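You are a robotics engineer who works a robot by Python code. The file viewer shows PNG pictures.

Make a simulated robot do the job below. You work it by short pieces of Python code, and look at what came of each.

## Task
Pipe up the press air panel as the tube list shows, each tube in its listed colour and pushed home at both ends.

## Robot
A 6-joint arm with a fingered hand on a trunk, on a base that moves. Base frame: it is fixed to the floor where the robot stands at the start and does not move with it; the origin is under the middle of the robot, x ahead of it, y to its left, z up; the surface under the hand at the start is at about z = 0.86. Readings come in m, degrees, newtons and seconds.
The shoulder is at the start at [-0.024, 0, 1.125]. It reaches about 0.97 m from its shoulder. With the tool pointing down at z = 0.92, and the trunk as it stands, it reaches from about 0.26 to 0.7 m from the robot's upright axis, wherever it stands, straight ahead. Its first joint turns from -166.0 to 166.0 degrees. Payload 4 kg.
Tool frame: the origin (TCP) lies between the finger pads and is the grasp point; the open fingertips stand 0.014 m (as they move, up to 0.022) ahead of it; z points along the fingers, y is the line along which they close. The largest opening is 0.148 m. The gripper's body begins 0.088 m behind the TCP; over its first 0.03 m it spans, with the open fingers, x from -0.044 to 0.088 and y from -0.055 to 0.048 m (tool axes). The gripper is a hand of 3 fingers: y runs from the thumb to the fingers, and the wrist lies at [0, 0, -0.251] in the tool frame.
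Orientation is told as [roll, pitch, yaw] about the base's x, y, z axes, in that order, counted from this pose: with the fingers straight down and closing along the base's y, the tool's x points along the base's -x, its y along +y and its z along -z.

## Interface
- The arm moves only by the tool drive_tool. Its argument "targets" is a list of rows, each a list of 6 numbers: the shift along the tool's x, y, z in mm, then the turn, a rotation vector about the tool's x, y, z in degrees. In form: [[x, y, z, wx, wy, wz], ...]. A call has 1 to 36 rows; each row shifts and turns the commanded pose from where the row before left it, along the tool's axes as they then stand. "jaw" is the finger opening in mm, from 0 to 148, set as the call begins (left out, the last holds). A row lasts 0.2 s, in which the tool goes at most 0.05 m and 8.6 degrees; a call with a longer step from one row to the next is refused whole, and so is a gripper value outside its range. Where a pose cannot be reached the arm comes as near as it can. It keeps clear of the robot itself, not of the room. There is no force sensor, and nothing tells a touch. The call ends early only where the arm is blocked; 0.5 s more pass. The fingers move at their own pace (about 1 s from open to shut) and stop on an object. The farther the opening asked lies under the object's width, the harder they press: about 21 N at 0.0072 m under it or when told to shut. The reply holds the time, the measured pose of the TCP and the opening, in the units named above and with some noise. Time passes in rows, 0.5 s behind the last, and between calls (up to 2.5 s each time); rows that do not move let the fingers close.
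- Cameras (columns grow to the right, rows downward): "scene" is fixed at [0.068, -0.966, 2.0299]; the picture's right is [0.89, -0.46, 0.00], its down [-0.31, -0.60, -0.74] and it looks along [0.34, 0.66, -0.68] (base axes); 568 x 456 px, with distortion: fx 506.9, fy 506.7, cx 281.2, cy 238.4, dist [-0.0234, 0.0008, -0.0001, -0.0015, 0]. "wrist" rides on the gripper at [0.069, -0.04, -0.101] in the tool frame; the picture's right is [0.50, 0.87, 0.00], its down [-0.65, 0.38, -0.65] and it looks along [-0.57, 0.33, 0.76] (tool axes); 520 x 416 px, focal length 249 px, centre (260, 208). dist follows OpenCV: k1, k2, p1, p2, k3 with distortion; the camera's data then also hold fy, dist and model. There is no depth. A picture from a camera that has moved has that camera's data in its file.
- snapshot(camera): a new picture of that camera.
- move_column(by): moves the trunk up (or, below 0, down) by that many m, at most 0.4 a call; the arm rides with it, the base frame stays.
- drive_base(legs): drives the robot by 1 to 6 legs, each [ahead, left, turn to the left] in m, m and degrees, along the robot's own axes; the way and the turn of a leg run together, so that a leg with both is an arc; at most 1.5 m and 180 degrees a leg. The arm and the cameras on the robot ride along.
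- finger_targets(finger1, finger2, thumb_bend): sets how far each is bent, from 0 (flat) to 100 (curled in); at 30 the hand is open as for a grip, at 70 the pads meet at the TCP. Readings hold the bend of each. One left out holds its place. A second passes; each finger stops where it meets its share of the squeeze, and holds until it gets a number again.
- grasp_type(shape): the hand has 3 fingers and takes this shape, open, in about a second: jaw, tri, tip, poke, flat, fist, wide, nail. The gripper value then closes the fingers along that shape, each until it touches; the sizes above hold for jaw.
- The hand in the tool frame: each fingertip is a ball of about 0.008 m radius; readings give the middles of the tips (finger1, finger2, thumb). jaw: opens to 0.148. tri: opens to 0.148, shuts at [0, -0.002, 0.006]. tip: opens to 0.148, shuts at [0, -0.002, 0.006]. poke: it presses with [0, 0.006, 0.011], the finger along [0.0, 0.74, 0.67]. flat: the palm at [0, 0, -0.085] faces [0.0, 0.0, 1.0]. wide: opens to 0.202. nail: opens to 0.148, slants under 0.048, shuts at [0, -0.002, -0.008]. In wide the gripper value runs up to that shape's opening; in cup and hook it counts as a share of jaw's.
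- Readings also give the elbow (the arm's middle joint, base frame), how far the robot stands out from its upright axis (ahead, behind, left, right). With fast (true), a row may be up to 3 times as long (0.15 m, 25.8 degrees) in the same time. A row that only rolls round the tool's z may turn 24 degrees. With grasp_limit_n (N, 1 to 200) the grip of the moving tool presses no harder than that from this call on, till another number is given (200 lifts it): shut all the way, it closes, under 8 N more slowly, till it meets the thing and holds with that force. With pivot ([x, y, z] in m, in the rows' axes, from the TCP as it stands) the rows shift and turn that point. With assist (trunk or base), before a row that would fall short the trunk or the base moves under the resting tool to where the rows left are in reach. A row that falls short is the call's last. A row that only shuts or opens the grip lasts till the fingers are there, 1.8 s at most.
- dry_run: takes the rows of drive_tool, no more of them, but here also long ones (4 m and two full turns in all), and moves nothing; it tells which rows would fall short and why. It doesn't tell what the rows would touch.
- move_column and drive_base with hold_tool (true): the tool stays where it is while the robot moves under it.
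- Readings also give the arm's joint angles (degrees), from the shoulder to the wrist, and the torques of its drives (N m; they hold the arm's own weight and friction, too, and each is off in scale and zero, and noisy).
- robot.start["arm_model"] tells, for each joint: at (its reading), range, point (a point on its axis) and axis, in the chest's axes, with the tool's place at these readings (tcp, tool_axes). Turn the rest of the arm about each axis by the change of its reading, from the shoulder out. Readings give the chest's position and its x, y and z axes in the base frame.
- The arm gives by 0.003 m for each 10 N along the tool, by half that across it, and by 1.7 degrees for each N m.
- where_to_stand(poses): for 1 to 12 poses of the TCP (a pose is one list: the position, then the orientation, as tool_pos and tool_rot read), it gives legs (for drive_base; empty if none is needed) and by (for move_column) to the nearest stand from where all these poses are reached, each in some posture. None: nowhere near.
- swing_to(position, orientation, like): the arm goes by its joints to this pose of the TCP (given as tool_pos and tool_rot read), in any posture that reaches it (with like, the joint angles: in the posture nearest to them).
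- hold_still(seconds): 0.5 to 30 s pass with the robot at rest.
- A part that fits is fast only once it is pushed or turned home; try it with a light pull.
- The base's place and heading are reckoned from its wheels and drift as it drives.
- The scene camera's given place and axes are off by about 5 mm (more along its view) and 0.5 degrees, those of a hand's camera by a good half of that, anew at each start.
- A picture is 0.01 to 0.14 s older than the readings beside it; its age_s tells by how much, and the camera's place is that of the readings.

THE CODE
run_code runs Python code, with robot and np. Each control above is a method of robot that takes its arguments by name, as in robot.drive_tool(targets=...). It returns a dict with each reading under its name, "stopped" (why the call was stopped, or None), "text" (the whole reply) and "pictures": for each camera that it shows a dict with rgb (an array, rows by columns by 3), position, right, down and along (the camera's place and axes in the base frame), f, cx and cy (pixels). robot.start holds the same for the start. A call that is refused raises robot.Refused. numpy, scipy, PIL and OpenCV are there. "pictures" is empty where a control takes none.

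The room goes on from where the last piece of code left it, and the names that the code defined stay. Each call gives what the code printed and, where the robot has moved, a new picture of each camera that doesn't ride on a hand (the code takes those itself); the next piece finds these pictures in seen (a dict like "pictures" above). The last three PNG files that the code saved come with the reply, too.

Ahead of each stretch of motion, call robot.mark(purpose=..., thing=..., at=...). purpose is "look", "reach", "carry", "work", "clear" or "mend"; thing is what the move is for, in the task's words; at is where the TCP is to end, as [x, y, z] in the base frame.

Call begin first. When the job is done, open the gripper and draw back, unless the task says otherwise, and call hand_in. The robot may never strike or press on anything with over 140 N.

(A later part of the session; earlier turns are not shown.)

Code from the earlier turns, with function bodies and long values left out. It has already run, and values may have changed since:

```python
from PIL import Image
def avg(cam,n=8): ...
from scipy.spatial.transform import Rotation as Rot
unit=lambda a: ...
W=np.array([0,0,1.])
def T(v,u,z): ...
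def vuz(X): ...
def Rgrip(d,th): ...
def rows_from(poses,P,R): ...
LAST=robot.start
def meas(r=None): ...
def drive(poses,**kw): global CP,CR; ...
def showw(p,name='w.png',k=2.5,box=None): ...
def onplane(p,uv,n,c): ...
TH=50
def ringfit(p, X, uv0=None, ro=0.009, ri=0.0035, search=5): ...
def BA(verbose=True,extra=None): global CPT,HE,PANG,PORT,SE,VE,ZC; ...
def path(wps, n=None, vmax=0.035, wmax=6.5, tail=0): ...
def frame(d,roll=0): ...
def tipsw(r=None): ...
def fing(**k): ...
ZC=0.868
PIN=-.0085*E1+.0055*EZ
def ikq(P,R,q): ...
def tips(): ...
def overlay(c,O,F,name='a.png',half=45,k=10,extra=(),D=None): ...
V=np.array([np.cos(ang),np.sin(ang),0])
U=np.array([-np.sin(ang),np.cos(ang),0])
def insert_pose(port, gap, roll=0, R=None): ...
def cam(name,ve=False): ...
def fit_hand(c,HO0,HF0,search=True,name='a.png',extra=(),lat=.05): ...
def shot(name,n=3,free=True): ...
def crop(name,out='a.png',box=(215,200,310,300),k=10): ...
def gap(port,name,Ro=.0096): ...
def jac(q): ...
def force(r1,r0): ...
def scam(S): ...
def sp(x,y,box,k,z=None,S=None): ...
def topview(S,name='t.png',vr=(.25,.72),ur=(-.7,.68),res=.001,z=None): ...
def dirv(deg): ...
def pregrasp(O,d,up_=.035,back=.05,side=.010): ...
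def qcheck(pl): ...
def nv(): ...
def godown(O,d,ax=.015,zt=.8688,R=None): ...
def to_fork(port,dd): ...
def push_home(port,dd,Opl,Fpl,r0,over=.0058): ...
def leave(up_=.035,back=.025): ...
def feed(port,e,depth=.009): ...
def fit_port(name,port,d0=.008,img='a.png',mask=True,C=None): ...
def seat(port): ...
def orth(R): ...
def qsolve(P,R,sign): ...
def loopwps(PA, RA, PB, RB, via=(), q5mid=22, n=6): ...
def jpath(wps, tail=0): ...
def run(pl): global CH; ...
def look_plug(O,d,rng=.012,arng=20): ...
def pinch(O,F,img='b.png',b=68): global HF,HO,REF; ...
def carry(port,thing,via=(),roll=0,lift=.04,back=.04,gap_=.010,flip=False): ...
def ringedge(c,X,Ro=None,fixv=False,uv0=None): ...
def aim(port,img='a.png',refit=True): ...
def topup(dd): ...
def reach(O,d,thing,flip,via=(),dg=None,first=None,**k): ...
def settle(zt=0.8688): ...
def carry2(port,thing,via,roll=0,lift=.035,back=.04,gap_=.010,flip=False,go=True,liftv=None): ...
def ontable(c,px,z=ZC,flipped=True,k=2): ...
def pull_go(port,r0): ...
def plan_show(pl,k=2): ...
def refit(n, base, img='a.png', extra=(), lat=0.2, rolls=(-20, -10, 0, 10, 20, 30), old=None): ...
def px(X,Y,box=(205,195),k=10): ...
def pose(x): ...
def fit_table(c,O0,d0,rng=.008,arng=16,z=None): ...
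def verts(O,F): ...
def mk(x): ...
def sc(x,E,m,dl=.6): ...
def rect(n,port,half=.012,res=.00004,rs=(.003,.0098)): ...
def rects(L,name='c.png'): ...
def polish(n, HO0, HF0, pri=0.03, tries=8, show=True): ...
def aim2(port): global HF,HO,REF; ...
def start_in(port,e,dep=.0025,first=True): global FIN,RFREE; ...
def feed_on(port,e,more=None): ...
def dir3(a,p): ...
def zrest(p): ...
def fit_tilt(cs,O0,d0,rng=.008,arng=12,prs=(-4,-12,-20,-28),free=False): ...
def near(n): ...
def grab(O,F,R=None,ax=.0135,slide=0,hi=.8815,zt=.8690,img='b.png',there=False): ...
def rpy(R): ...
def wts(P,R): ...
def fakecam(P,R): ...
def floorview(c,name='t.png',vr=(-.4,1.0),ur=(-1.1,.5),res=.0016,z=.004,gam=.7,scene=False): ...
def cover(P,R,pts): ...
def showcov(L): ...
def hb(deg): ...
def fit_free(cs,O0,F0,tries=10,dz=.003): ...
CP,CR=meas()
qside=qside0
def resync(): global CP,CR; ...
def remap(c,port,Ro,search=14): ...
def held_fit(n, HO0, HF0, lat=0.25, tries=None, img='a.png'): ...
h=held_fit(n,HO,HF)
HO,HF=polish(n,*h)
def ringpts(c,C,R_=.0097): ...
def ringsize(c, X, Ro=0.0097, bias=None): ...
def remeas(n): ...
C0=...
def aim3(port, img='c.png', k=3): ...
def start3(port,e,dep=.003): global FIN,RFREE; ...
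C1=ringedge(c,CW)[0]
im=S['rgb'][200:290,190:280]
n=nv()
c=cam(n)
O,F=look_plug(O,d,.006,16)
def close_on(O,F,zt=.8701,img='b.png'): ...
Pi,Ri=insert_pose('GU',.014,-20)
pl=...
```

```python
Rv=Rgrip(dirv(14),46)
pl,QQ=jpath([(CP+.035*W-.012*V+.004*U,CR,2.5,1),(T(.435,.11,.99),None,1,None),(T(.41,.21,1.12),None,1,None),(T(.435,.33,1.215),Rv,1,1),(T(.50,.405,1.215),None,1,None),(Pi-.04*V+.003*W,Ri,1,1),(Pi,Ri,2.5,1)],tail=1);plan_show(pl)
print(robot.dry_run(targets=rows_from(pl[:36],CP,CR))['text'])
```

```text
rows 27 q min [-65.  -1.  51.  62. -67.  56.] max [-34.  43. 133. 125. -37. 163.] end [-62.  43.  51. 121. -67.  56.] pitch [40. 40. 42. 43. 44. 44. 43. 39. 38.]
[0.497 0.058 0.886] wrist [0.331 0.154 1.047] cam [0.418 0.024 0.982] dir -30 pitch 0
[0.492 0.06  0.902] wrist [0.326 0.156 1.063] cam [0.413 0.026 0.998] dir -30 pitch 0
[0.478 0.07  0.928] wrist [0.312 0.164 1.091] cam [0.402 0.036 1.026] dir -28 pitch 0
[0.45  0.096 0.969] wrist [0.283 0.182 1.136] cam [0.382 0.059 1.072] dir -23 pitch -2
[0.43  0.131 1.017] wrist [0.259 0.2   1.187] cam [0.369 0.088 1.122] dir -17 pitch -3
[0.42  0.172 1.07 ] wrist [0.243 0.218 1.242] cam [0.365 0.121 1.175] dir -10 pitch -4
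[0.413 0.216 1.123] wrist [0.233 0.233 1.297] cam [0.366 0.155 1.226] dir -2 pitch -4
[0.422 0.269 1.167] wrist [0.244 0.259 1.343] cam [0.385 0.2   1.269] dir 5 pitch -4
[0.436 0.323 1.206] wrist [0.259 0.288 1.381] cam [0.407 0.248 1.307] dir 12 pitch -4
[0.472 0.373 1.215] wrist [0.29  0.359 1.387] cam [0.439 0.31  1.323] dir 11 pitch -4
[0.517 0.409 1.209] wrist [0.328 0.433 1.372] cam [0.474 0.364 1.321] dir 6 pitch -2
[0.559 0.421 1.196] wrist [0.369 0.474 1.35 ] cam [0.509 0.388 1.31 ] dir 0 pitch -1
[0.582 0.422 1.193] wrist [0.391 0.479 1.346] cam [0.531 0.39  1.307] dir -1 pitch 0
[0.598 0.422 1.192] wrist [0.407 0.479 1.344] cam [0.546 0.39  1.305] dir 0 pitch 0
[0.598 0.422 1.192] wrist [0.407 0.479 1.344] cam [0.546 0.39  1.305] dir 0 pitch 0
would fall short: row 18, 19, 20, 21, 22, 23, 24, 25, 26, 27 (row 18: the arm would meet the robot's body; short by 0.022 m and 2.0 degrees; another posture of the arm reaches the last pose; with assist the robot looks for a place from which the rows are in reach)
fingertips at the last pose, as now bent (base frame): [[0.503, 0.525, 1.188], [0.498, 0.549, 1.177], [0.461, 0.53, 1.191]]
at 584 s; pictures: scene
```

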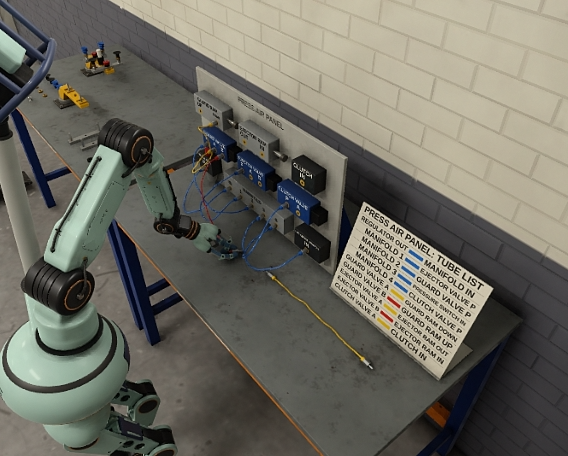

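```python
for roll in (-12,-6,0,6):
    Pi,Ri=insert_pose('GU',.014,roll);Rv=Rgrip(dirv(16),46);Rw=Rot.from_rotvec(V*np.radians(roll)).as_matrix()@Rgrip(dirv(12),48)
    pl,QQ=jpath([(CP+.035*W-.012*V+.004*U,CR,2.5,1),(T(.435,.11,.99),None,1,None),(T(.41,.21,1.12),None,1,None),(T(.44,.33,1.215),Rv,1,1),(T(.51,.405,1.213),Rw,1,1),(Pi-.035*V+.003*W,Ri,1,1),(Pi,Ri,2.5,1)],tail=1)
    print(roll,robot.dry_run(targets=rows_from(pl[:33]+[(Pi+.03*V,Ri),(Pi-.015*V+.004*U-.008*W,Ri)],CP,CR))['text'][:150])
```

```text
rows 27 q min [-63.  -1.  57.  62. -61.  60.] max [-34.  39. 133. 127. -35. 163.] end [-60.  39.  57. 123. -60.  62.] pitch [40. 40. 42. 44. 45. 45. 44. 41. 39.]
-12 would fall short: row 18, 19, 20, 21, 22, 23, 24, 30 (row 18: the arm would meet the robot's body; short by 0.021 m and 2.0 degrees; another posture o
rows 27 q min [-62.  -1.  62.  62. -55.  64.] max [-34.  36. 133. 127. -35. 163.] end [-59.  36.  62. 125. -55.  67.] pitch [40. 40. 42. 44. 45. 45. 44. 41. 40.]
-6 would fall short: row 18, 19, 20, 21, 22, 23 (row 18: the arm would meet the robot's body; short by 0.018 m and 1.0 degrees; another posture of the ar
rows 27 q min [-61.  -1.  66.  62. -50.  65.] max [-34.  36. 133. 127. -35. 163.] end [-58.  34.  66. 126. -50.  71.] pitch [40. 40. 42. 44. 45. 45. 43. 41. 41.]
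0 would fall short: row 18, 19, 20, 21, 22, 23 (row 18: the arm would meet the robot's body; short by 0.013 m and 0.0 degrees; another posture of the ar
rows 27 q min [-59.  -1.  70.  62. -47.  67.] max [-34.  36. 133. 127. -34. 163.] end [-57.  31.  70. 127. -44.  75.] pitch [40. 40. 42. 44. 45. 45. 42. 41. 40.]
6 every row is in reach
fingertips at the last pose, as now bent (base frame): [[0.487, 0.523, 1.175], [0.482, 0.55, 1.175], [0.445, 0.526, 1.183]]
at 584 s; pictures: scene
```

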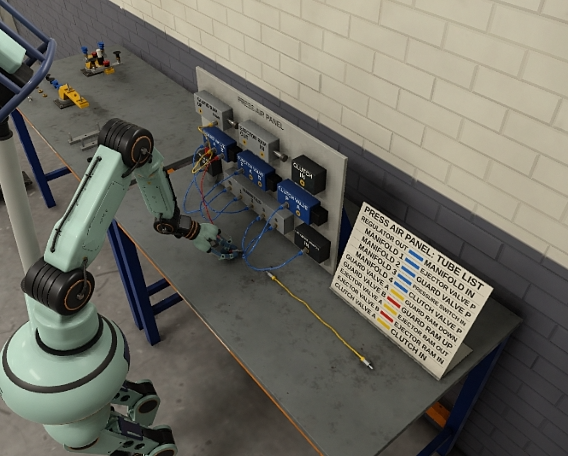

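```python
roll=3;Pi,Ri=insert_pose('GU',.014,roll);Rv=Rgrip(dirv(16),46);Rw=Rot.from_rotvec(V*np.radians(roll+2)).as_matrix()@Rgrip(dirv(13),48)
pl,QQ=jpath([(CP+.035*W-.012*V+.004*U,CR,2.5,1),(T(.435,.11,.99),None,1,None),(T(.41,.21,1.12),None,1,None),(T(.44,.325,1.215),Rv,1,1),(T(.515,.397,1.215),Rw,1,1),(Pi-.03*V+.003*W-.003*U,Ri,1,1),(Pi,Ri,2.5,1)],tail=1)
robot.mark(purpose='carry',thing='red tube to GUARD RAM UP',at=[float(x) for x in Pi])
run(pl);tips();n=nv();shot(n,6,free=False);c=cam(n);showw(c,k=2)
def ring_est(n,port):
    c=cam(n);X=PORT[port];uv=ringfit(c,X,None,search=14)[0];C1=ringedge(c,onplane(c,uv,V,X@V))[0];C0=ringsize(c,C1,bias=.1,Ro=.0097)[0];Cs,b,k=ringsize(c,C1)
    print('los',np.round(vuz(unit(C1-c['position'])),2),'plane',np.round(vuz(C1-X)*1000,1),'size',np.round(vuz(C0-X)*1000,1),'free blur %.2f'%b,np.round(vuz(Cs-X)*1000,1),k);return C1,C0
C1,C0=ring_est(n,'GU');CW=.5*(C1+C0)
h=held_fit(n,HO,HF);HO,HF=polish(n,*h);REF=n;e=aim3('GU','a.png')
im=np.array(Image.open('a.png'));Image.fromarray(((im/255)**.6*255).astype(np.uint8)).save('a.png')
```

```text
rows 27 q min [-59.  -1.  68.  62. -47.  66.] max [-34.  36. 133. 128. -33. 163.] end [-57.  32.  68. 126. -47.  73.] pitch [40. 40. 42. 44. 45. 45. 42. 41. 40.]
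t 590.1 stop None tcp [0.5975 0.4175 1.1928] err mm [-0.2 -0.2  0.7] deg [-0.3   0.2   0.15] q [-57.3  32.4  67.6 126.7 -46.9  72.3] tq [ -2.22 -22.01  -7.42  -0.57   0.46   0.09] bend [68.0, 71.0, 97.0] op 0.0295
tips [[-6.0, 10.4, 5.9], [-6.5, -5.0, 4.6], [-24.1, -0.5, -31.5]] world [[0.598, 0.4075, 1.1839], [0.5968, 0.4229, 1.1851], [0.5579, 0.418, 1.1951]]
los [ 0.61  0.44 -0.66] plane [-0.  -1.8 -1.1] size [ 2.2 -0.2 -3.5] free blur -0.19 [ 0.  -1.8 -1.1] 120
4.53 along,lat,up [ 9.6  0.7 -6.8] roll,pitchdown,yaw [ 6.8  9.9 12.4] tip(tool) [-0.1 -3.  29.4]
4.20 along,lat,up [11.   0.7 -6.4] roll,pitchdown,yaw [8.4 7.8 7.1] tip(tool) [ 1.9 -1.  30.2]
4.20 along,lat,up [11.5  0.2 -7. ] roll,pitchdown,yaw [-23.8  12.6  -1.9] tip(tool) [-0.   3.3 32.2]
4.19 along,lat,up [13.   0.4 -7.1] roll,pitchdown,yaw [-27.2   4.3  -6.2] tip(tool) [ 3.8  5.2 31.5]
4.16 along,lat,up [10.9  0.5 -6. ] roll,pitchdown,yaw [ 8.8 11.6 13. ] tip(tool) [ 0.6 -3.3 30.3]
 4.70 pitch -11.0 yaw 13.7 [-10.7  -1.7   8.3] [-2.3 -4.4 29.9]
 4.64 pitch -11.6 yaw 13.8 [-9.4 -0.9  6.9] [-1.8 -3.4 28.2]
 4.61 pitch -8.9 yaw 12.2 [-12.1  -1.5   8.1] [-0.4 -4.  30.9]
 4.60 pitch -9.2 yaw 12.3 [-11.   -0.8   6.8] [ 0.1 -3.2 29.5]
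W241 ring moved [ 0. -0. -0.] port - tip mm [23.17 -4.2   6.65] axis left 13.5 up -10.4
at 590 s; pictures: scene, w.png, a.png
```

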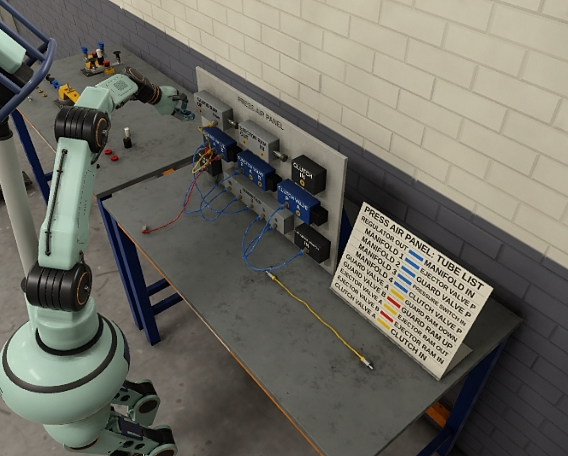

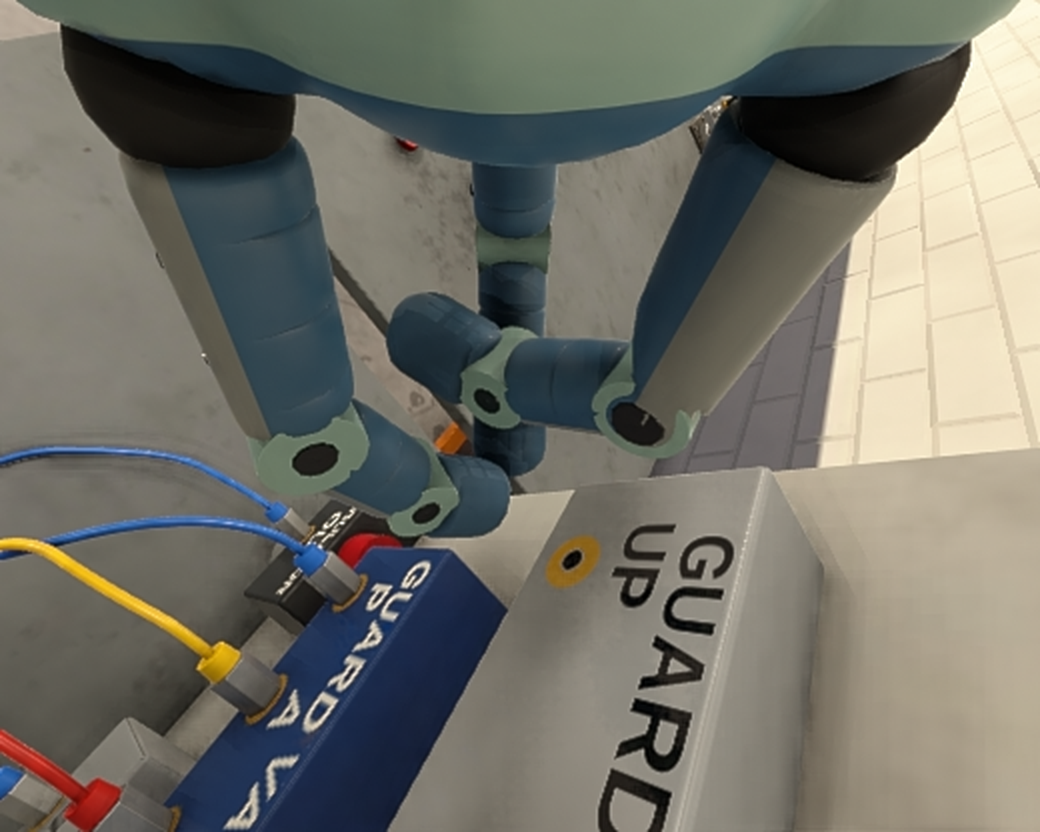

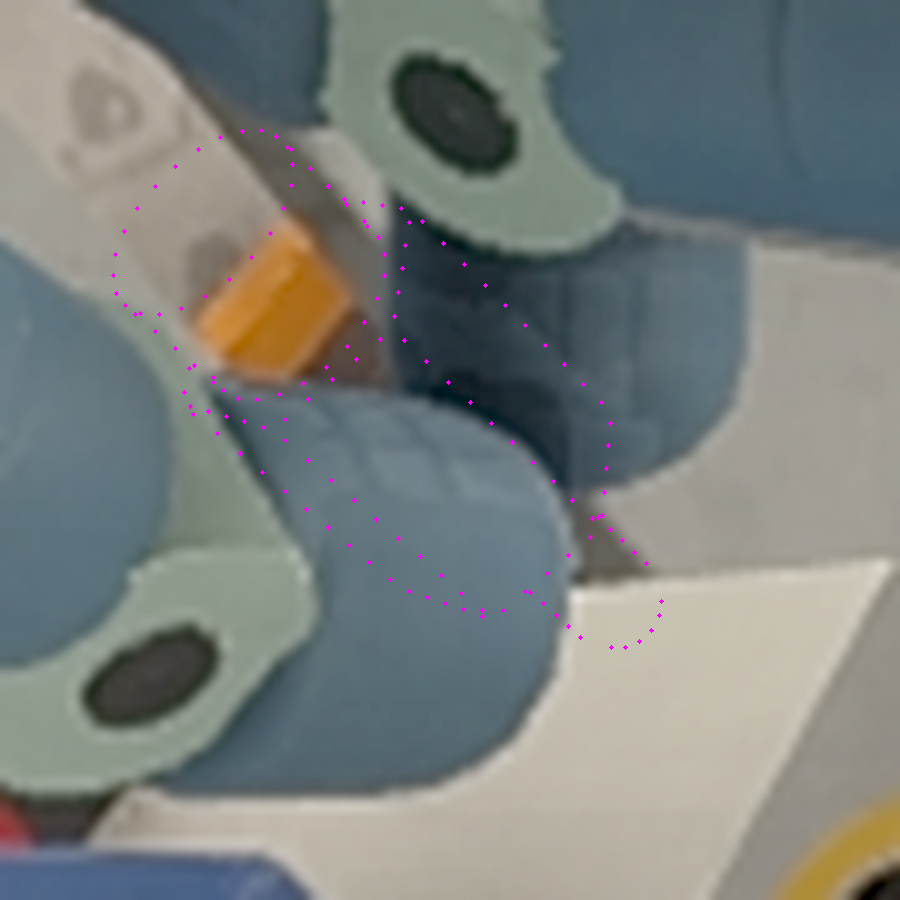

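```python
PORT['GU']=CW.copy()
S=avg('scene',10);topview(S,vr=(.24,.72),ur=(.05,.68),res=.0005)
im=S['rgb'][120:250,120:250];Image.fromarray(((im/255)**.7*255).clip(0,255).astype(np.uint8)).resize((1170,1170),Image.BICUBIC).save('a.png')
```

```text
at 590 s; pictures: t.png, a.png
```

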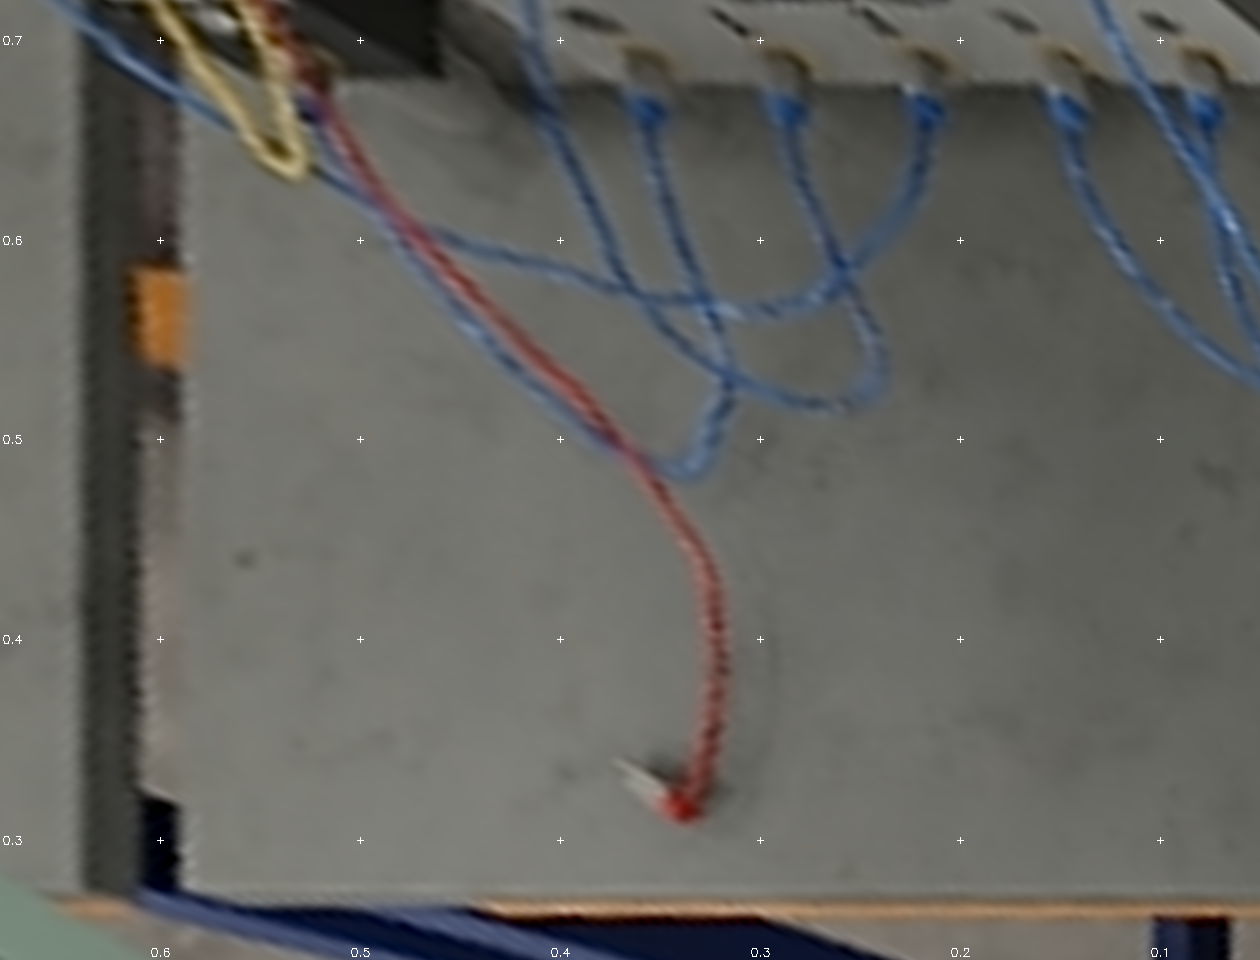

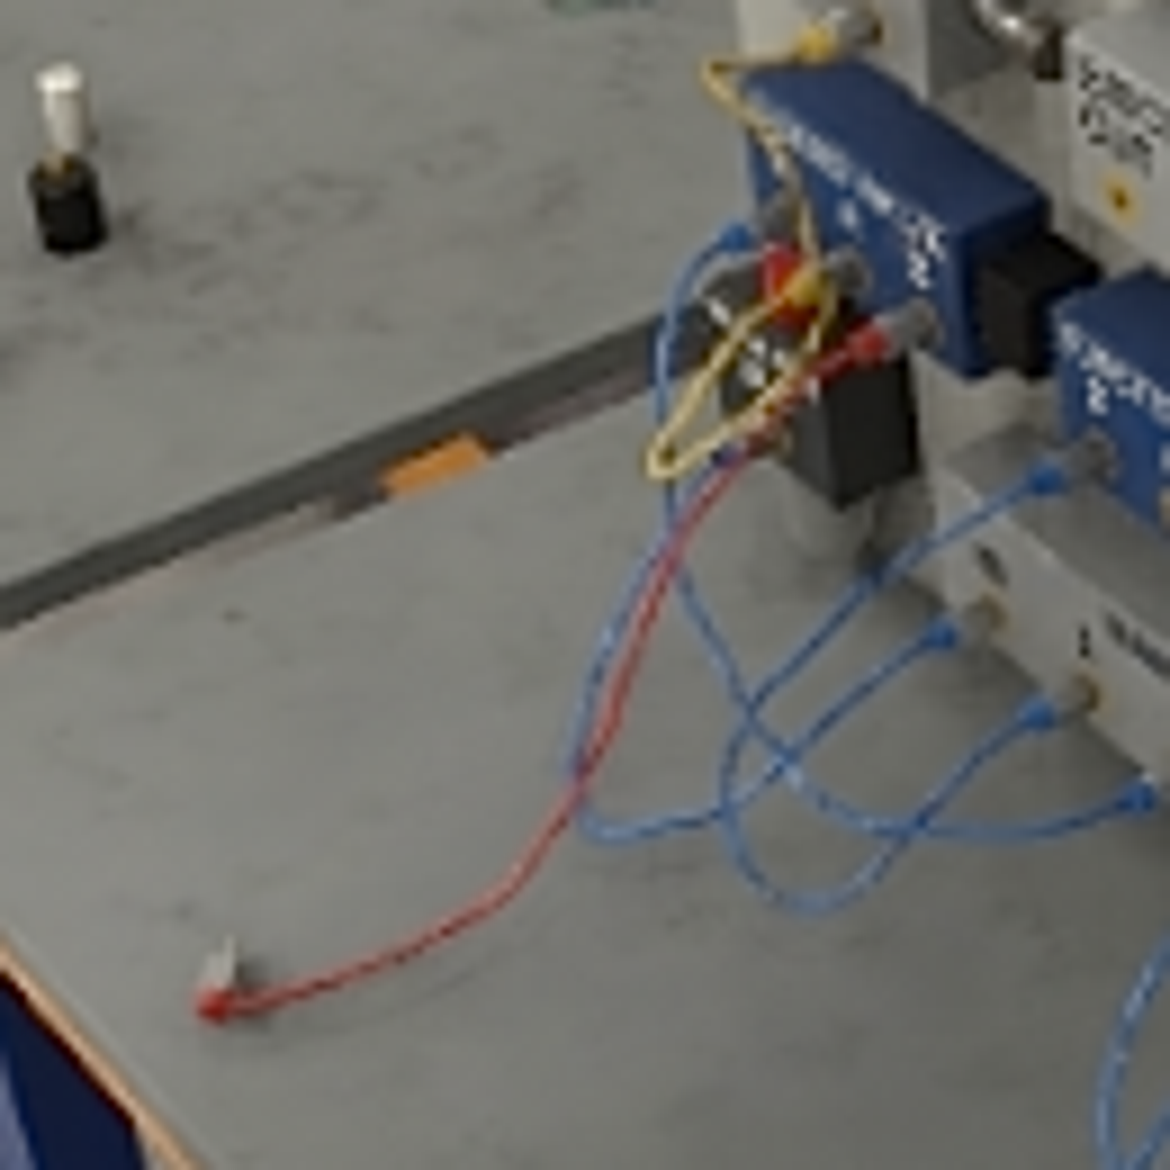

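```python
O=T(.333,.357,ZC);d=dirv(55);dh=dirv(84)
Pn,Rn=pregrasp(O+.008*dh,dh,up_=.034,back=.04,side=.008)
print([np.round(qside(Pn,Rn,f)).tolist() for f in(0,1)])
pl,QQ=jpath([(CP+.02*W-.04*V-.015*U,Rgrip(dirv(6),50),2,1),(T(.43,.34,1.17),None,1,None),(T(.35,.31,1.03),None,1,None),(Pn+.035*W,Rn,1,0),(Pn,Rn,2,0)]);plan_show(pl)
Pg=O-Rn@PIN;Pg[2]=.88
print(robot.dry_run(targets=rows_from(pl[:33]+[(Pg,Rn),(Pg+.02*U-.02*V,Rn)],CP,CR))['text'])
```

```text
[[-30.0, 31.0, 0.0, 130.0, 103.0, 42.0, 15.0], [-30.0, 31.0, 0.0, 131.0, -77.0, -42.0, -165.0]]
rows 21 q min [-58.   1.  71. 100. -46.  15.] max [-30.  31. 134. 126.  42.  72.] end [-30.  31. 130. 103.  42.  15.] pitch [40. 40. 40. 40. 44. 43. 40.]
[0.588 0.414 1.197] wrist [0.398 0.404 1.359] cam [0.539 0.341 1.29 ] dir 1 pitch 0
[0.564 0.405 1.207] wrist [0.373 0.386 1.369] cam [0.519 0.331 1.303] dir 5 pitch 0
[0.53  0.389 1.203] wrist [0.342 0.351 1.365] cam [0.496 0.315 1.303] dir 14 pitch 0
[0.49 0.37 1.19] wrist [0.31  0.305 1.352] cam [0.469 0.296 1.293] dir 25 pitch -1
[0.447 0.348 1.176] wrist [0.279 0.256 1.337] cam [0.438 0.276 1.282] dir 37 pitch -1
[0.41  0.332 1.134] wrist [0.264 0.212 1.3  ] cam [0.416 0.265 1.244] dir 50 pitch -2
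[0.377 0.32  1.077] wrist [0.267 0.176 1.25 ] cam [0.401 0.259 1.187] dir 62 pitch -5
[0.35  0.311 1.02 ] wrist [0.28  0.146 1.195] cam [0.392 0.253 1.127] dir 73 pitch -5
[0.339 0.311 0.963] wrist [0.308 0.127 1.13 ] cam [0.398 0.254 1.062] dir 82 pitch -2
[0.336 0.312 0.93 ] wrist [0.316 0.12  1.091] cam [0.4   0.253 1.025] dir 84 pitch 0
[0.336 0.312 0.912] wrist [0.316 0.12  1.073] cam [0.4   0.253 1.007] dir 84 pitch 0
[0.336 0.312 0.912] wrist [0.316 0.12  1.073] cam [0.4   0.253 1.007] dir 84 pitch 0
every row is in reach
fingertips at the last pose, as now bent (base frame): [[0.238, 0.437, 0.872], [0.223, 0.435, 0.872], [0.232, 0.395, 0.883]]
at 590 s; pictures: scene
```

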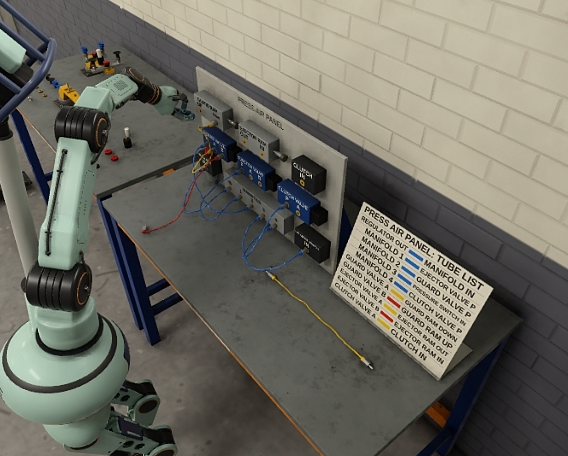

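```python
robot.mark(purpose='mend',thing='red plug that slipped: reach it again',at=[float(x) for x in Pn])
fing(finger1=62,finger2=62);run(pl);n=nv();shot(n);c=cam(n);showw(c,k=2)
O,F=fit_tilt(c,O,d,rng=.012,arng=20,prs=(0,10,-10));overlay(c,O,F,k=8)
```

```text
t 591.6 stop None tcp [0.5975 0.4176 1.1929] err mm [-0.2 -0.1  0.8] deg [-0.2   0.1   0.25] q [-57.3  32.3  67.6 126.7 -46.9  72.3] tq [ -2.18 -21.55  -7.86  -0.5    0.43   0.06] bend [62.0, 62.0, 95.0] op 0.0296
tips [[-11.5, 19.7, 5.1], [-10.6, -18.6, 5.7], [-24.1, -0.5, -31.5]] world [[0.5939, 0.3985, 1.1799], [0.595, 0.4367, 1.1821], [0.5579, 0.418, 1.1951]]
t 596.3 stop None tcp [0.3369 0.3112 0.9099] err mm [ 0.6 -0.4 -1.8] deg [0.22 0.18 0.01] q [-29.9  30.6 130.5 103.4  42.6  14.6] tq [ -1.28 -16.99  -2.41   0.27   0.81   0.06] bend [62.0, 62.0, 94.0] op 0.0262
plug [0.3333 0.3547 0.8676] dir 49.1 pitch 0.1 roll -16.2 dz -0.1 score 8.00
plug [0.3333 0.3547 0.8676] dir 48.9 pitch 0.4 roll -15.8 dz -0.1 score 7.99
plug [0.3333 0.3546 0.8676] dir 49.2 pitch -0.0 roll 44.1 dz -0.1 score 7.98
plug [0.3333 0.3547 0.8676] dir 49.0 pitch 0.3 roll -15.9 dz -0.1 score 7.98
at 596 s; pictures: scene, w.png, a.png
```

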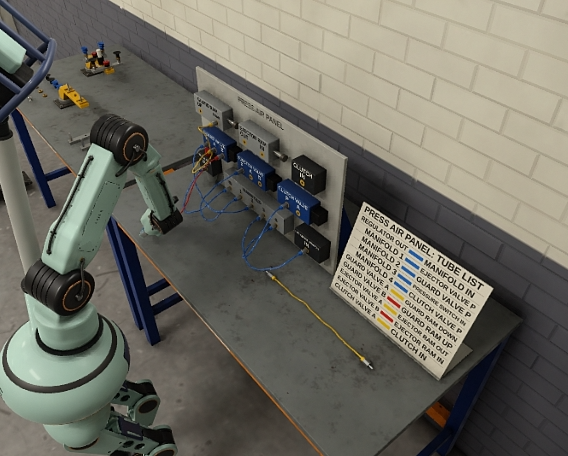

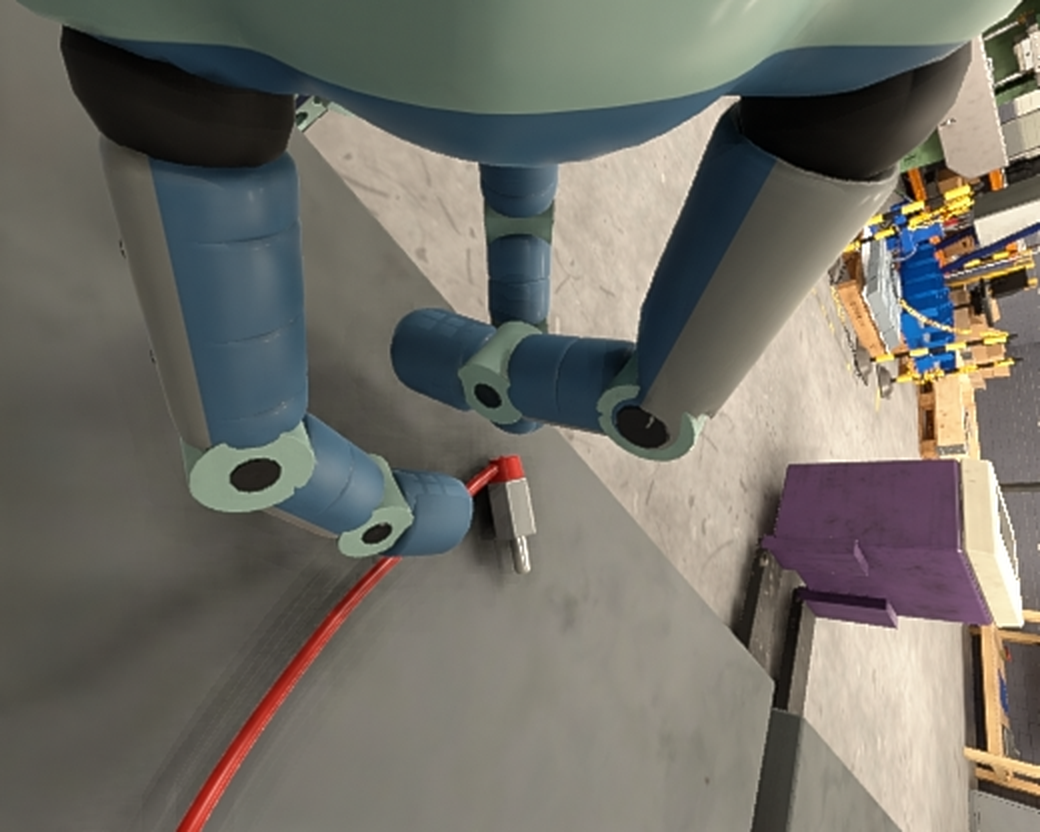

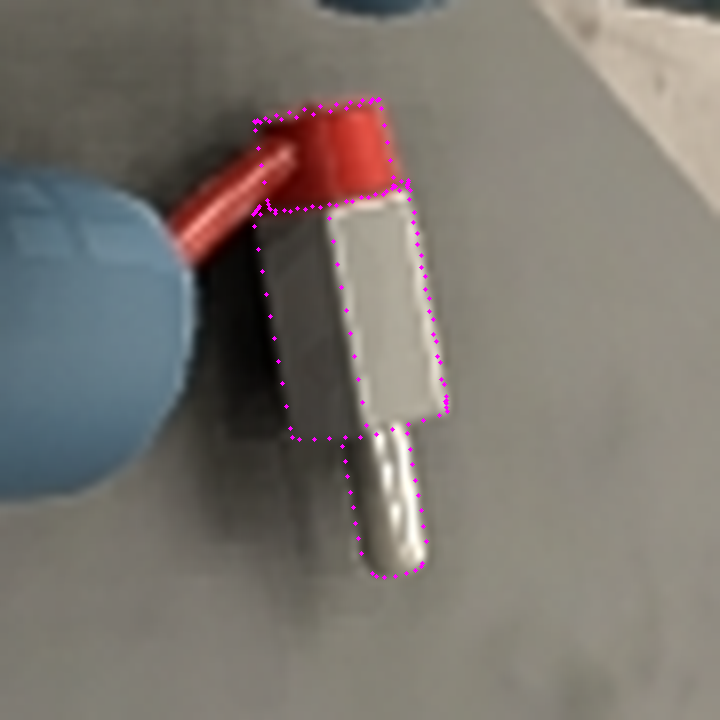

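```python
Fp=frame(unit(F[:,0]*[1,1,0]));t1=np.array(LAST['fingertips'][0])
def at1(a,b,hd,z):
    R=Rgrip(dirv(hd),TH);P=O+Fp@[a,b,0]-R@t1;P[2]=z;return P,R
wp=[(*at1(-.004,-.019,72,.904),1.8),(*at1(.001,-.019,70,.893),1),(*at1(.001,-.019,70,.8832),1.6)]
pl=path(wp)+path([at1(.001,-.019,70,.8832)+(0.01,)],n=1)
pl+=[at1(.002,-.015,72,.8832),at1(.0035,-.0095,76,.8832),at1(.0055,-.004,80,.8832),at1(.007,.0005,84,.8832),at1(.0045,-.0035,85,.8836),at1(.0005,-.009,85,.8836)]
robot.mark(purpose='mend',thing='red plug that slipped: turn it clear of its tube',at=[float(x) for x in pl[-1][0]])
run(pl);O1=O+Fp@[-.004,.012,0];O,F=look_plug(O1,dirv(82),.008,24);print(np.round((tipsw()[:2]-O)@frame(F[:,0])*1000,1))
```

```text
t 599.3 stop None tcp [0.3205 0.3539 0.8825] err mm [-0.7 -0.4 -1.1] deg [ 0.22  0.18 -0.19] q [-36.3  35.9 128.7 112.7  42.    9. ] tq [ -1.6  -17.71  -2.45   0.12   0.83   0.1 ] bend [62.0, 62.0, 95.0] op 0.0262
plug [0.3247 0.3535 0.8677] dir 56.7 roll -27.7 score 5.59
[[  4.2 -15.2   2.6]
 [-12.9  19.1   3.1]]
at 599 s; pictures: scene, w.png, a.png
```

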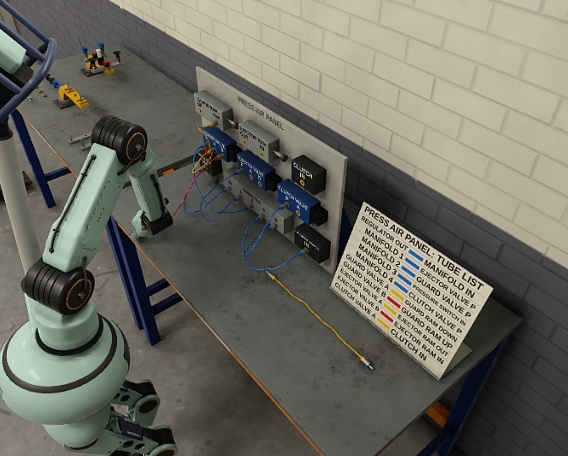

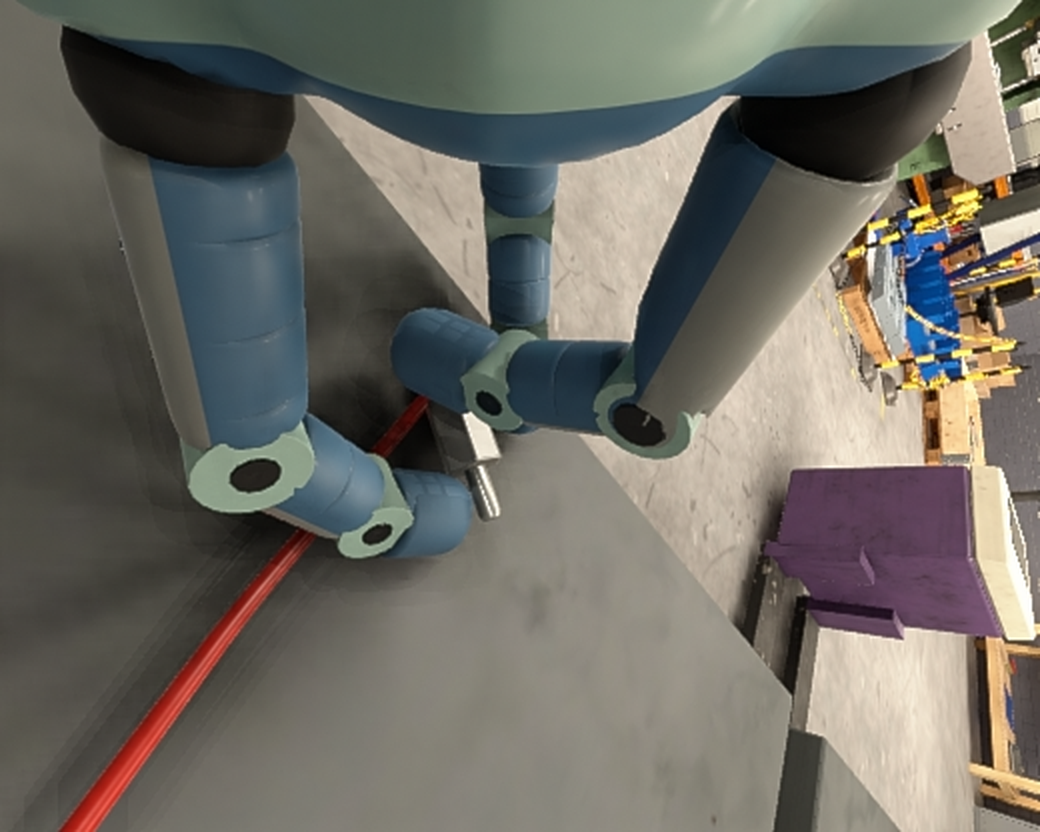

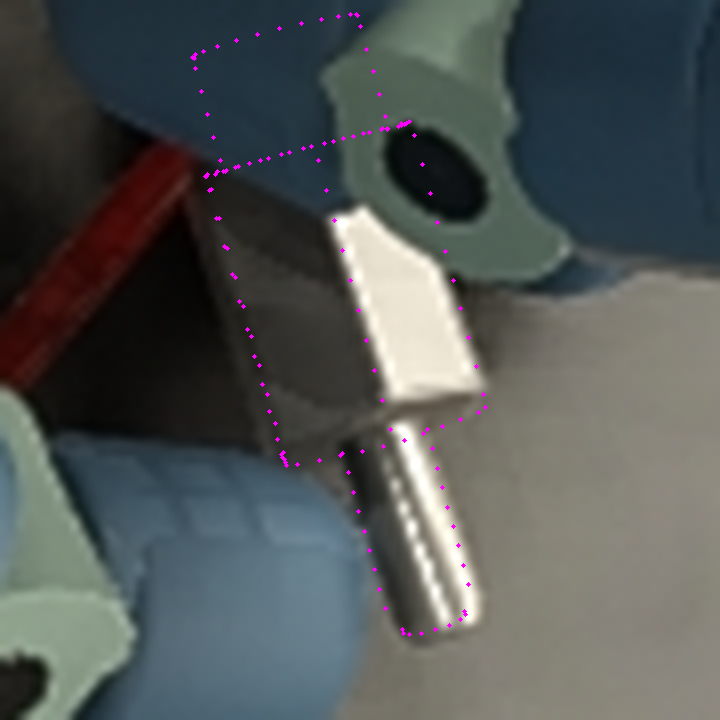

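```python
n=nv();shot(n,3);c=cam(n)
best=None
for p in (10,22):
    Fs=frame(dir3(50,p),np.radians(-20));O2,F2=fit_free(c,T(.326,.352,.8677+.02*np.sin(np.radians(p))),Fs,tries=8,dz=.002)
O,F=O2,F2;overlay(c,O,F,k=8);print(np.round((tipsw()-O)@frame(F[:,0])*1000,1))
S=avg('scene',4);im=S['rgb'][190:260,110:200];Image.fromarray(((im/255)**.7*255).clip(0,255).astype(np.uint8)).resize((1080,840),Image.BICUBIC).save('b.png')
```

```text
5.92 [0.3269 0.3513 0.8712] centre z 0.8687 dir 50.1 pitch 14.9
5.84 [0.3264 0.3523 0.87  ] centre z 0.8681 dir 53.3 pitch 10.9
5.72 [0.3261 0.3527 0.8692] centre z 0.8674 dir 54.1 pitch 10.6
5.60 [0.3284 0.3495 0.8735] centre z 0.8719 dir 58.1 pitch 9.2
5.55 [0.3274 0.351  0.8719] centre z 0.8698 dir 53.7 pitch 12.5
5.63 [0.3276 0.3499 0.8736] centre z 0.8714 dir 49.4 pitch 12.5
5.59 [0.3277 0.3505 0.8726] centre z 0.8698 dir 50.4 pitch 16.2
4.70 [0.3238 0.3541 0.87  ] centre z 0.8677 dir 49.7 pitch 13.6
4.44 [0.3254 0.3541 0.8738] centre z 0.8688 dir 52.6 pitch 29.6
4.20 [0.3236 0.3563 0.87  ] centre z 0.8665 dir 60.0 pitch 20.7
[[  6.1 -10.   -4.7]
 [-14.7  21.9   0.4]
 [-29.6 -13.   15.7]]
at 599 s; pictures: a.png, b.png
```

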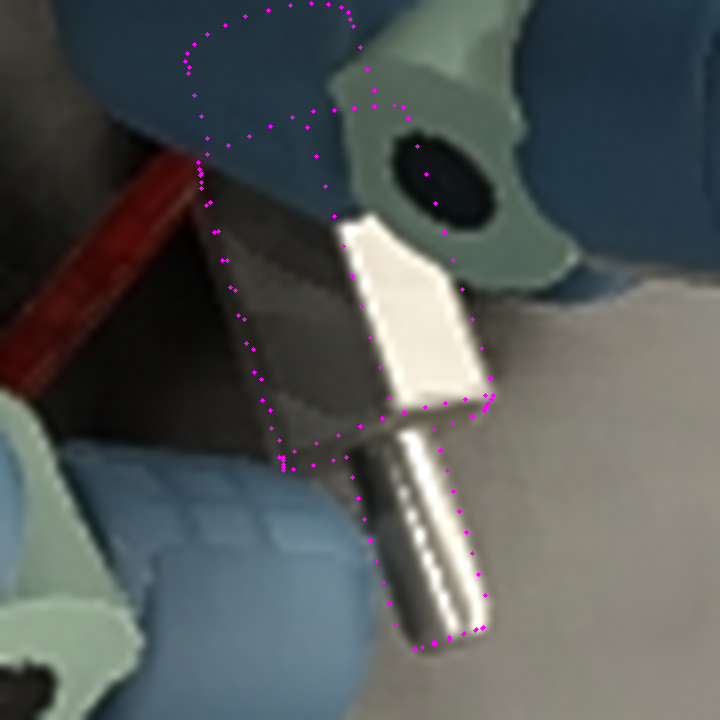

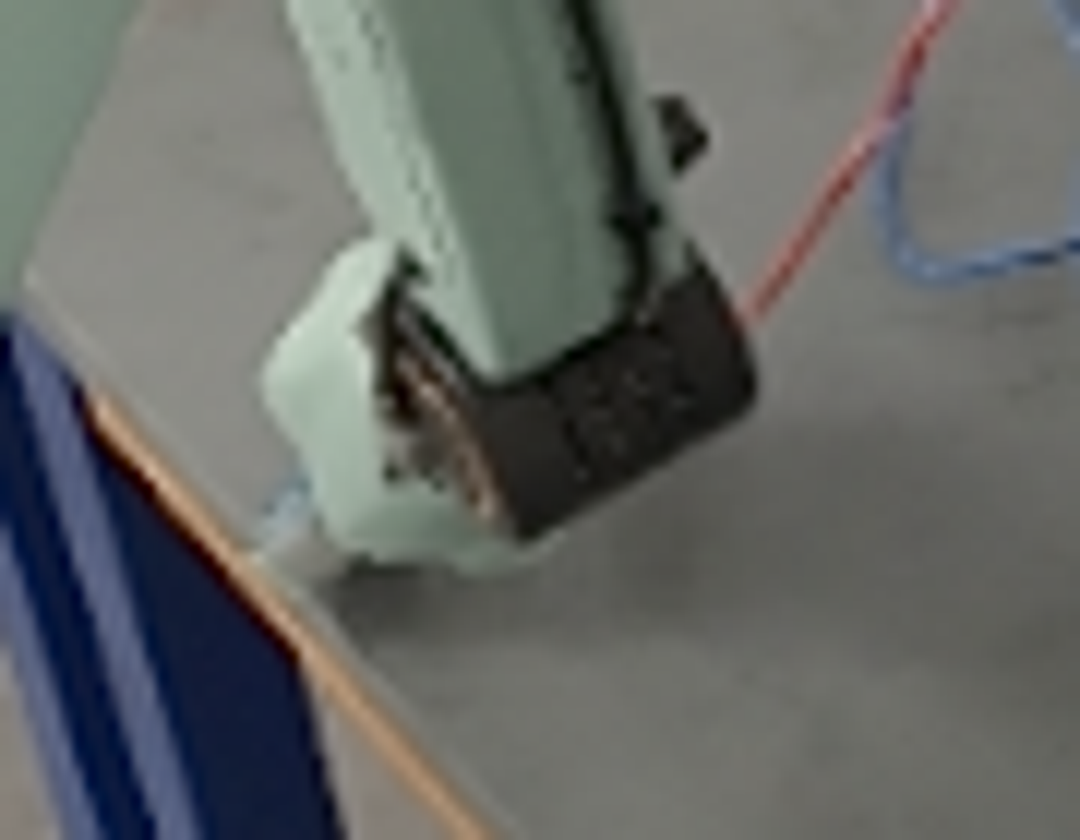

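```python
O=T(.327,.3515,ZC);Fp=frame(dirv(51))
pl=path([(*at1(.006,-.018,76,.8845),1.5),(*at1(.001,-.020,62,.8845),2),(*at1(-.002,-.0195,52,.8838),2)])
print(np.round(ikq(*pl[-1],LAST['joint angles'])))
robot.mark(purpose='mend',thing='red plug that slipped: pinch it ahead of the folded tube',at=[float(x) for x in pl[-1][0]])
run(pl);n=nv();shot(n);c=cam(n);showw(c,k=2)
O,F=fit_tilt(c,O,dirv(51),rng=.008,arng=16,prs=(0,12));overlay(c,O,F,k=8);print(np.round((tipsw()[:2]-O)@frame(F[:,0])*1000,1))
```

```text
[-50.  35.   0. 139. 170.  48.  -7.]
Traceback (most recent call last):
  File "code266", line 5, in <module>
    run(pl);n=nv();shot(n);c=cam(n);showw(c,k=2)
    ~~~^^^^
  File "code68", line 4, in run
    t=robot.dry_run(targets=rows_from(pl[:36],CP,CR))['text'];assert t.startswith('every row'),t
                                                                     ~~~~~~~~~~~~^^^^^^^^^^^^^
AssertionError: would fall short: row 7 (row 7: joint 4 at its end (1 is at the shoulder); short by 0.002 m and 3.0 degrees; another posture of the arm reaches the last pose; with assist the robot looks for a place from which the rows are in reach)
fingertips at the last pose, as now bent (base frame): [[0.264, 0.402, 0.871], [0.229, 0.419, 0.871], [0.231, 0.38, 0.883]]
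at 599 s; pictures: scene
```

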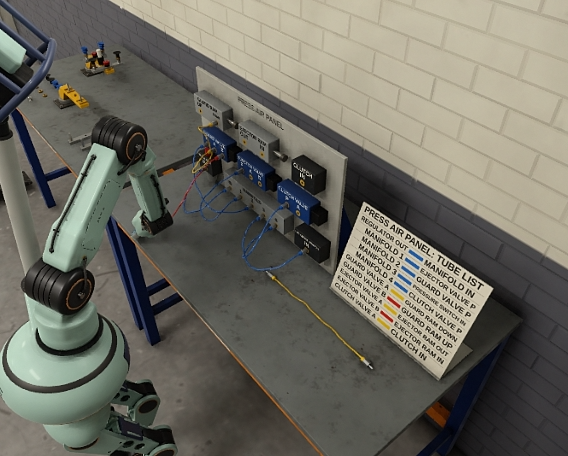

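```python
pl=path([(*at1(.006,-.018,76,.8845),1.5),(*at1(.002,-.020,66,.8845),1.8),(*at1(-.001,-.0195,57.5,.8838),1.8)])
print(np.round(ikq(*pl[-1],LAST['joint angles'])))
run(pl);n=nv();shot(n);c=cam(n);showw(c,k=2)
O,F=fit_tilt(c,O,dirv(51),rng=.008,arng=16,prs=(0,12));overlay(c,O,F,k=8);print(np.round((tipsw()[:2]-O)@frame(F[:,0])*1000,1))
```

```text
[-47.  35.   0. 139. 161.  47.  -6.]
t 601.1 stop None tcp [0.327  0.3517 0.8846] err mm [ 0.3 -0.3  0.8] deg [-0.08  0.05 -0.09] q [-46.7  34.5 138.7 161.   46.4  -6.1] tq [ -1.77 -16.18  -1.74   0.05   0.89   0.07] bend [62.0, 62.0, 94.0] op 0.0263
plug [0.3268 0.3562 0.8675] dir 48.4 pitch 0.8 roll -14.9 dz -0.2 score 5.98
plug [0.3282 0.3568 0.8677] dir 40.1 pitch 12.8 roll -17.7 dz 0.2 score 5.54
plug [0.3249 0.3594 0.8672] dir 44.7 pitch 10.4 roll 4.5 dz -0.4 score 5.22
plug [0.325  0.3592 0.8672] dir 46.6 pitch 10.1 roll 1.5 dz -0.3 score 5.14
[[ -3.5 -23.1   5.1]
 [ -8.5  14.9   5.5]]
at 601 s; pictures: scene, w.png, a.png
```

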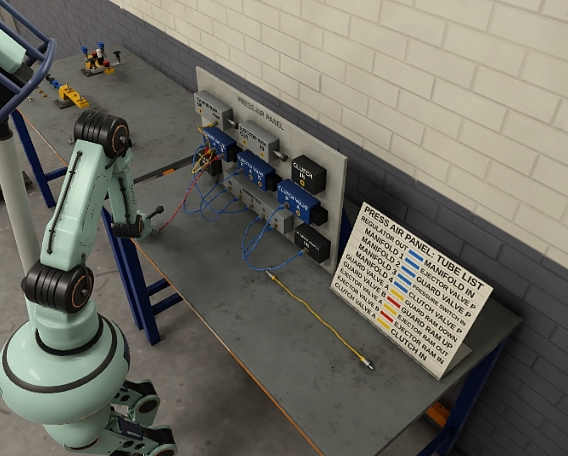

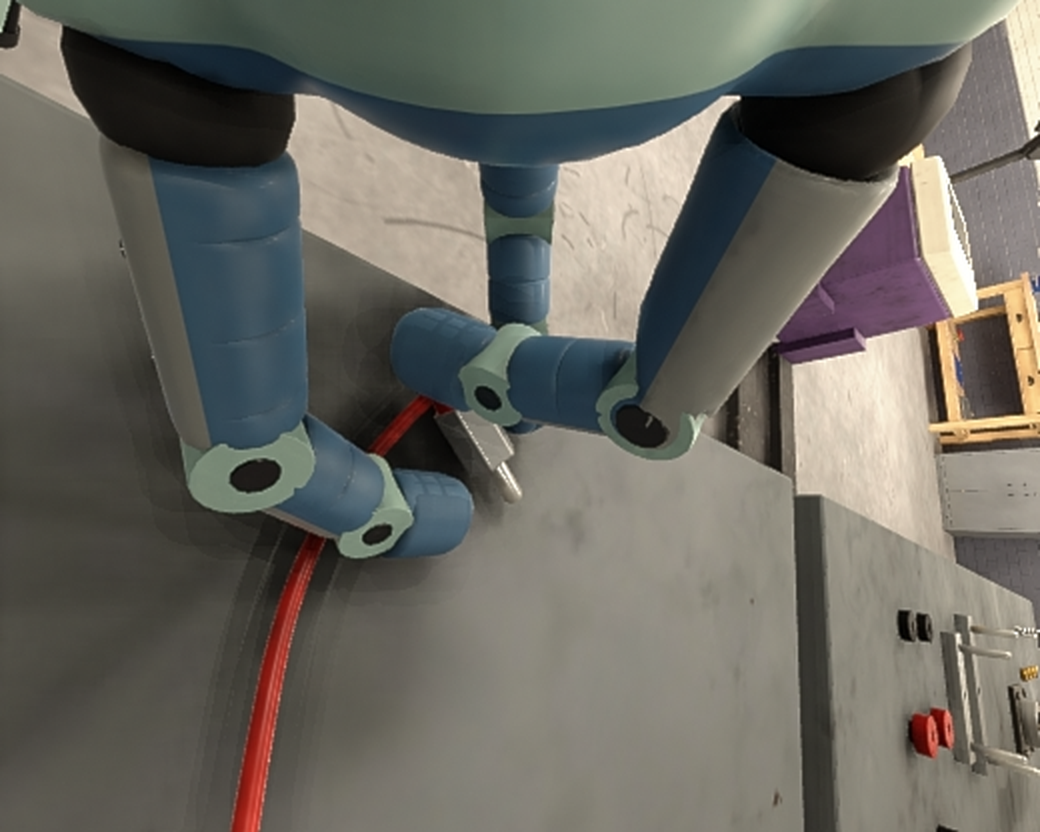

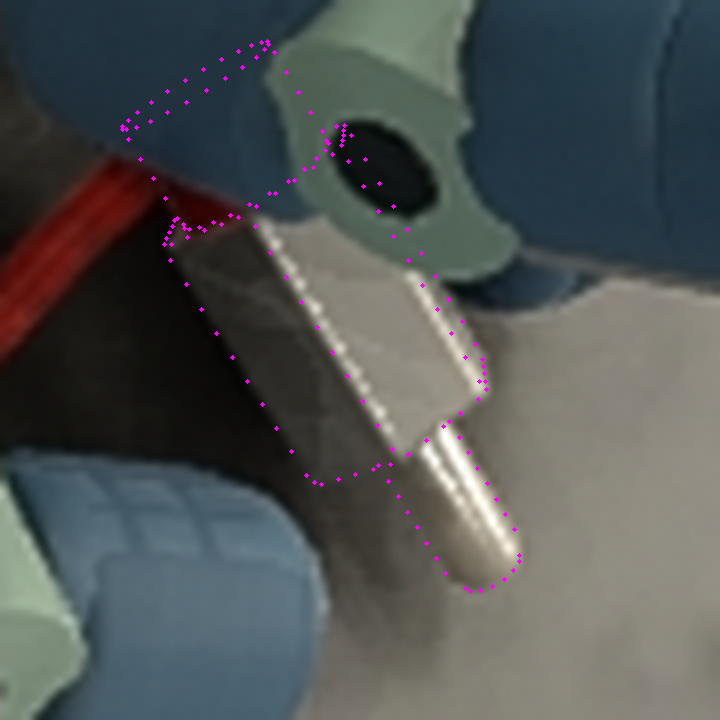

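```python
Fp=frame(unit(F[:,0]*[1,1,0]))
for x,y in ((425,403),(400,424),(378,445),(312,545),(275,660),(247,825)):
    px=(519.5-x/2,415.5-y/2);print((x,y),[np.round((onplane(c,px,W,z)-O)@Fp*1000,1).tolist() for z in (.868,.875)])
```

```text
(425, 403) [[-25.1, -9.1, 0.5], [-26.4, -13.4, 7.5]]
(400, 424) [[-24.6, -18.5, 0.5], [-25.9, -22.2, 7.5]]
(378, 445) [[-23.6, -26.5, 0.5], [-25.0, -29.7, 7.5]]
(312, 545) [[-14.8, -51.7, 0.5], [-16.7, -53.3, 7.5]]
(275, 660) [[-1.2, -69.9, 0.5], [-4.0, -70.4, 7.5]]
(247, 825) [[19.0, -89.5, 0.5], [14.9, -88.8, 7.5]]
at 601 s; pictures: none, as the robot has not moved
```

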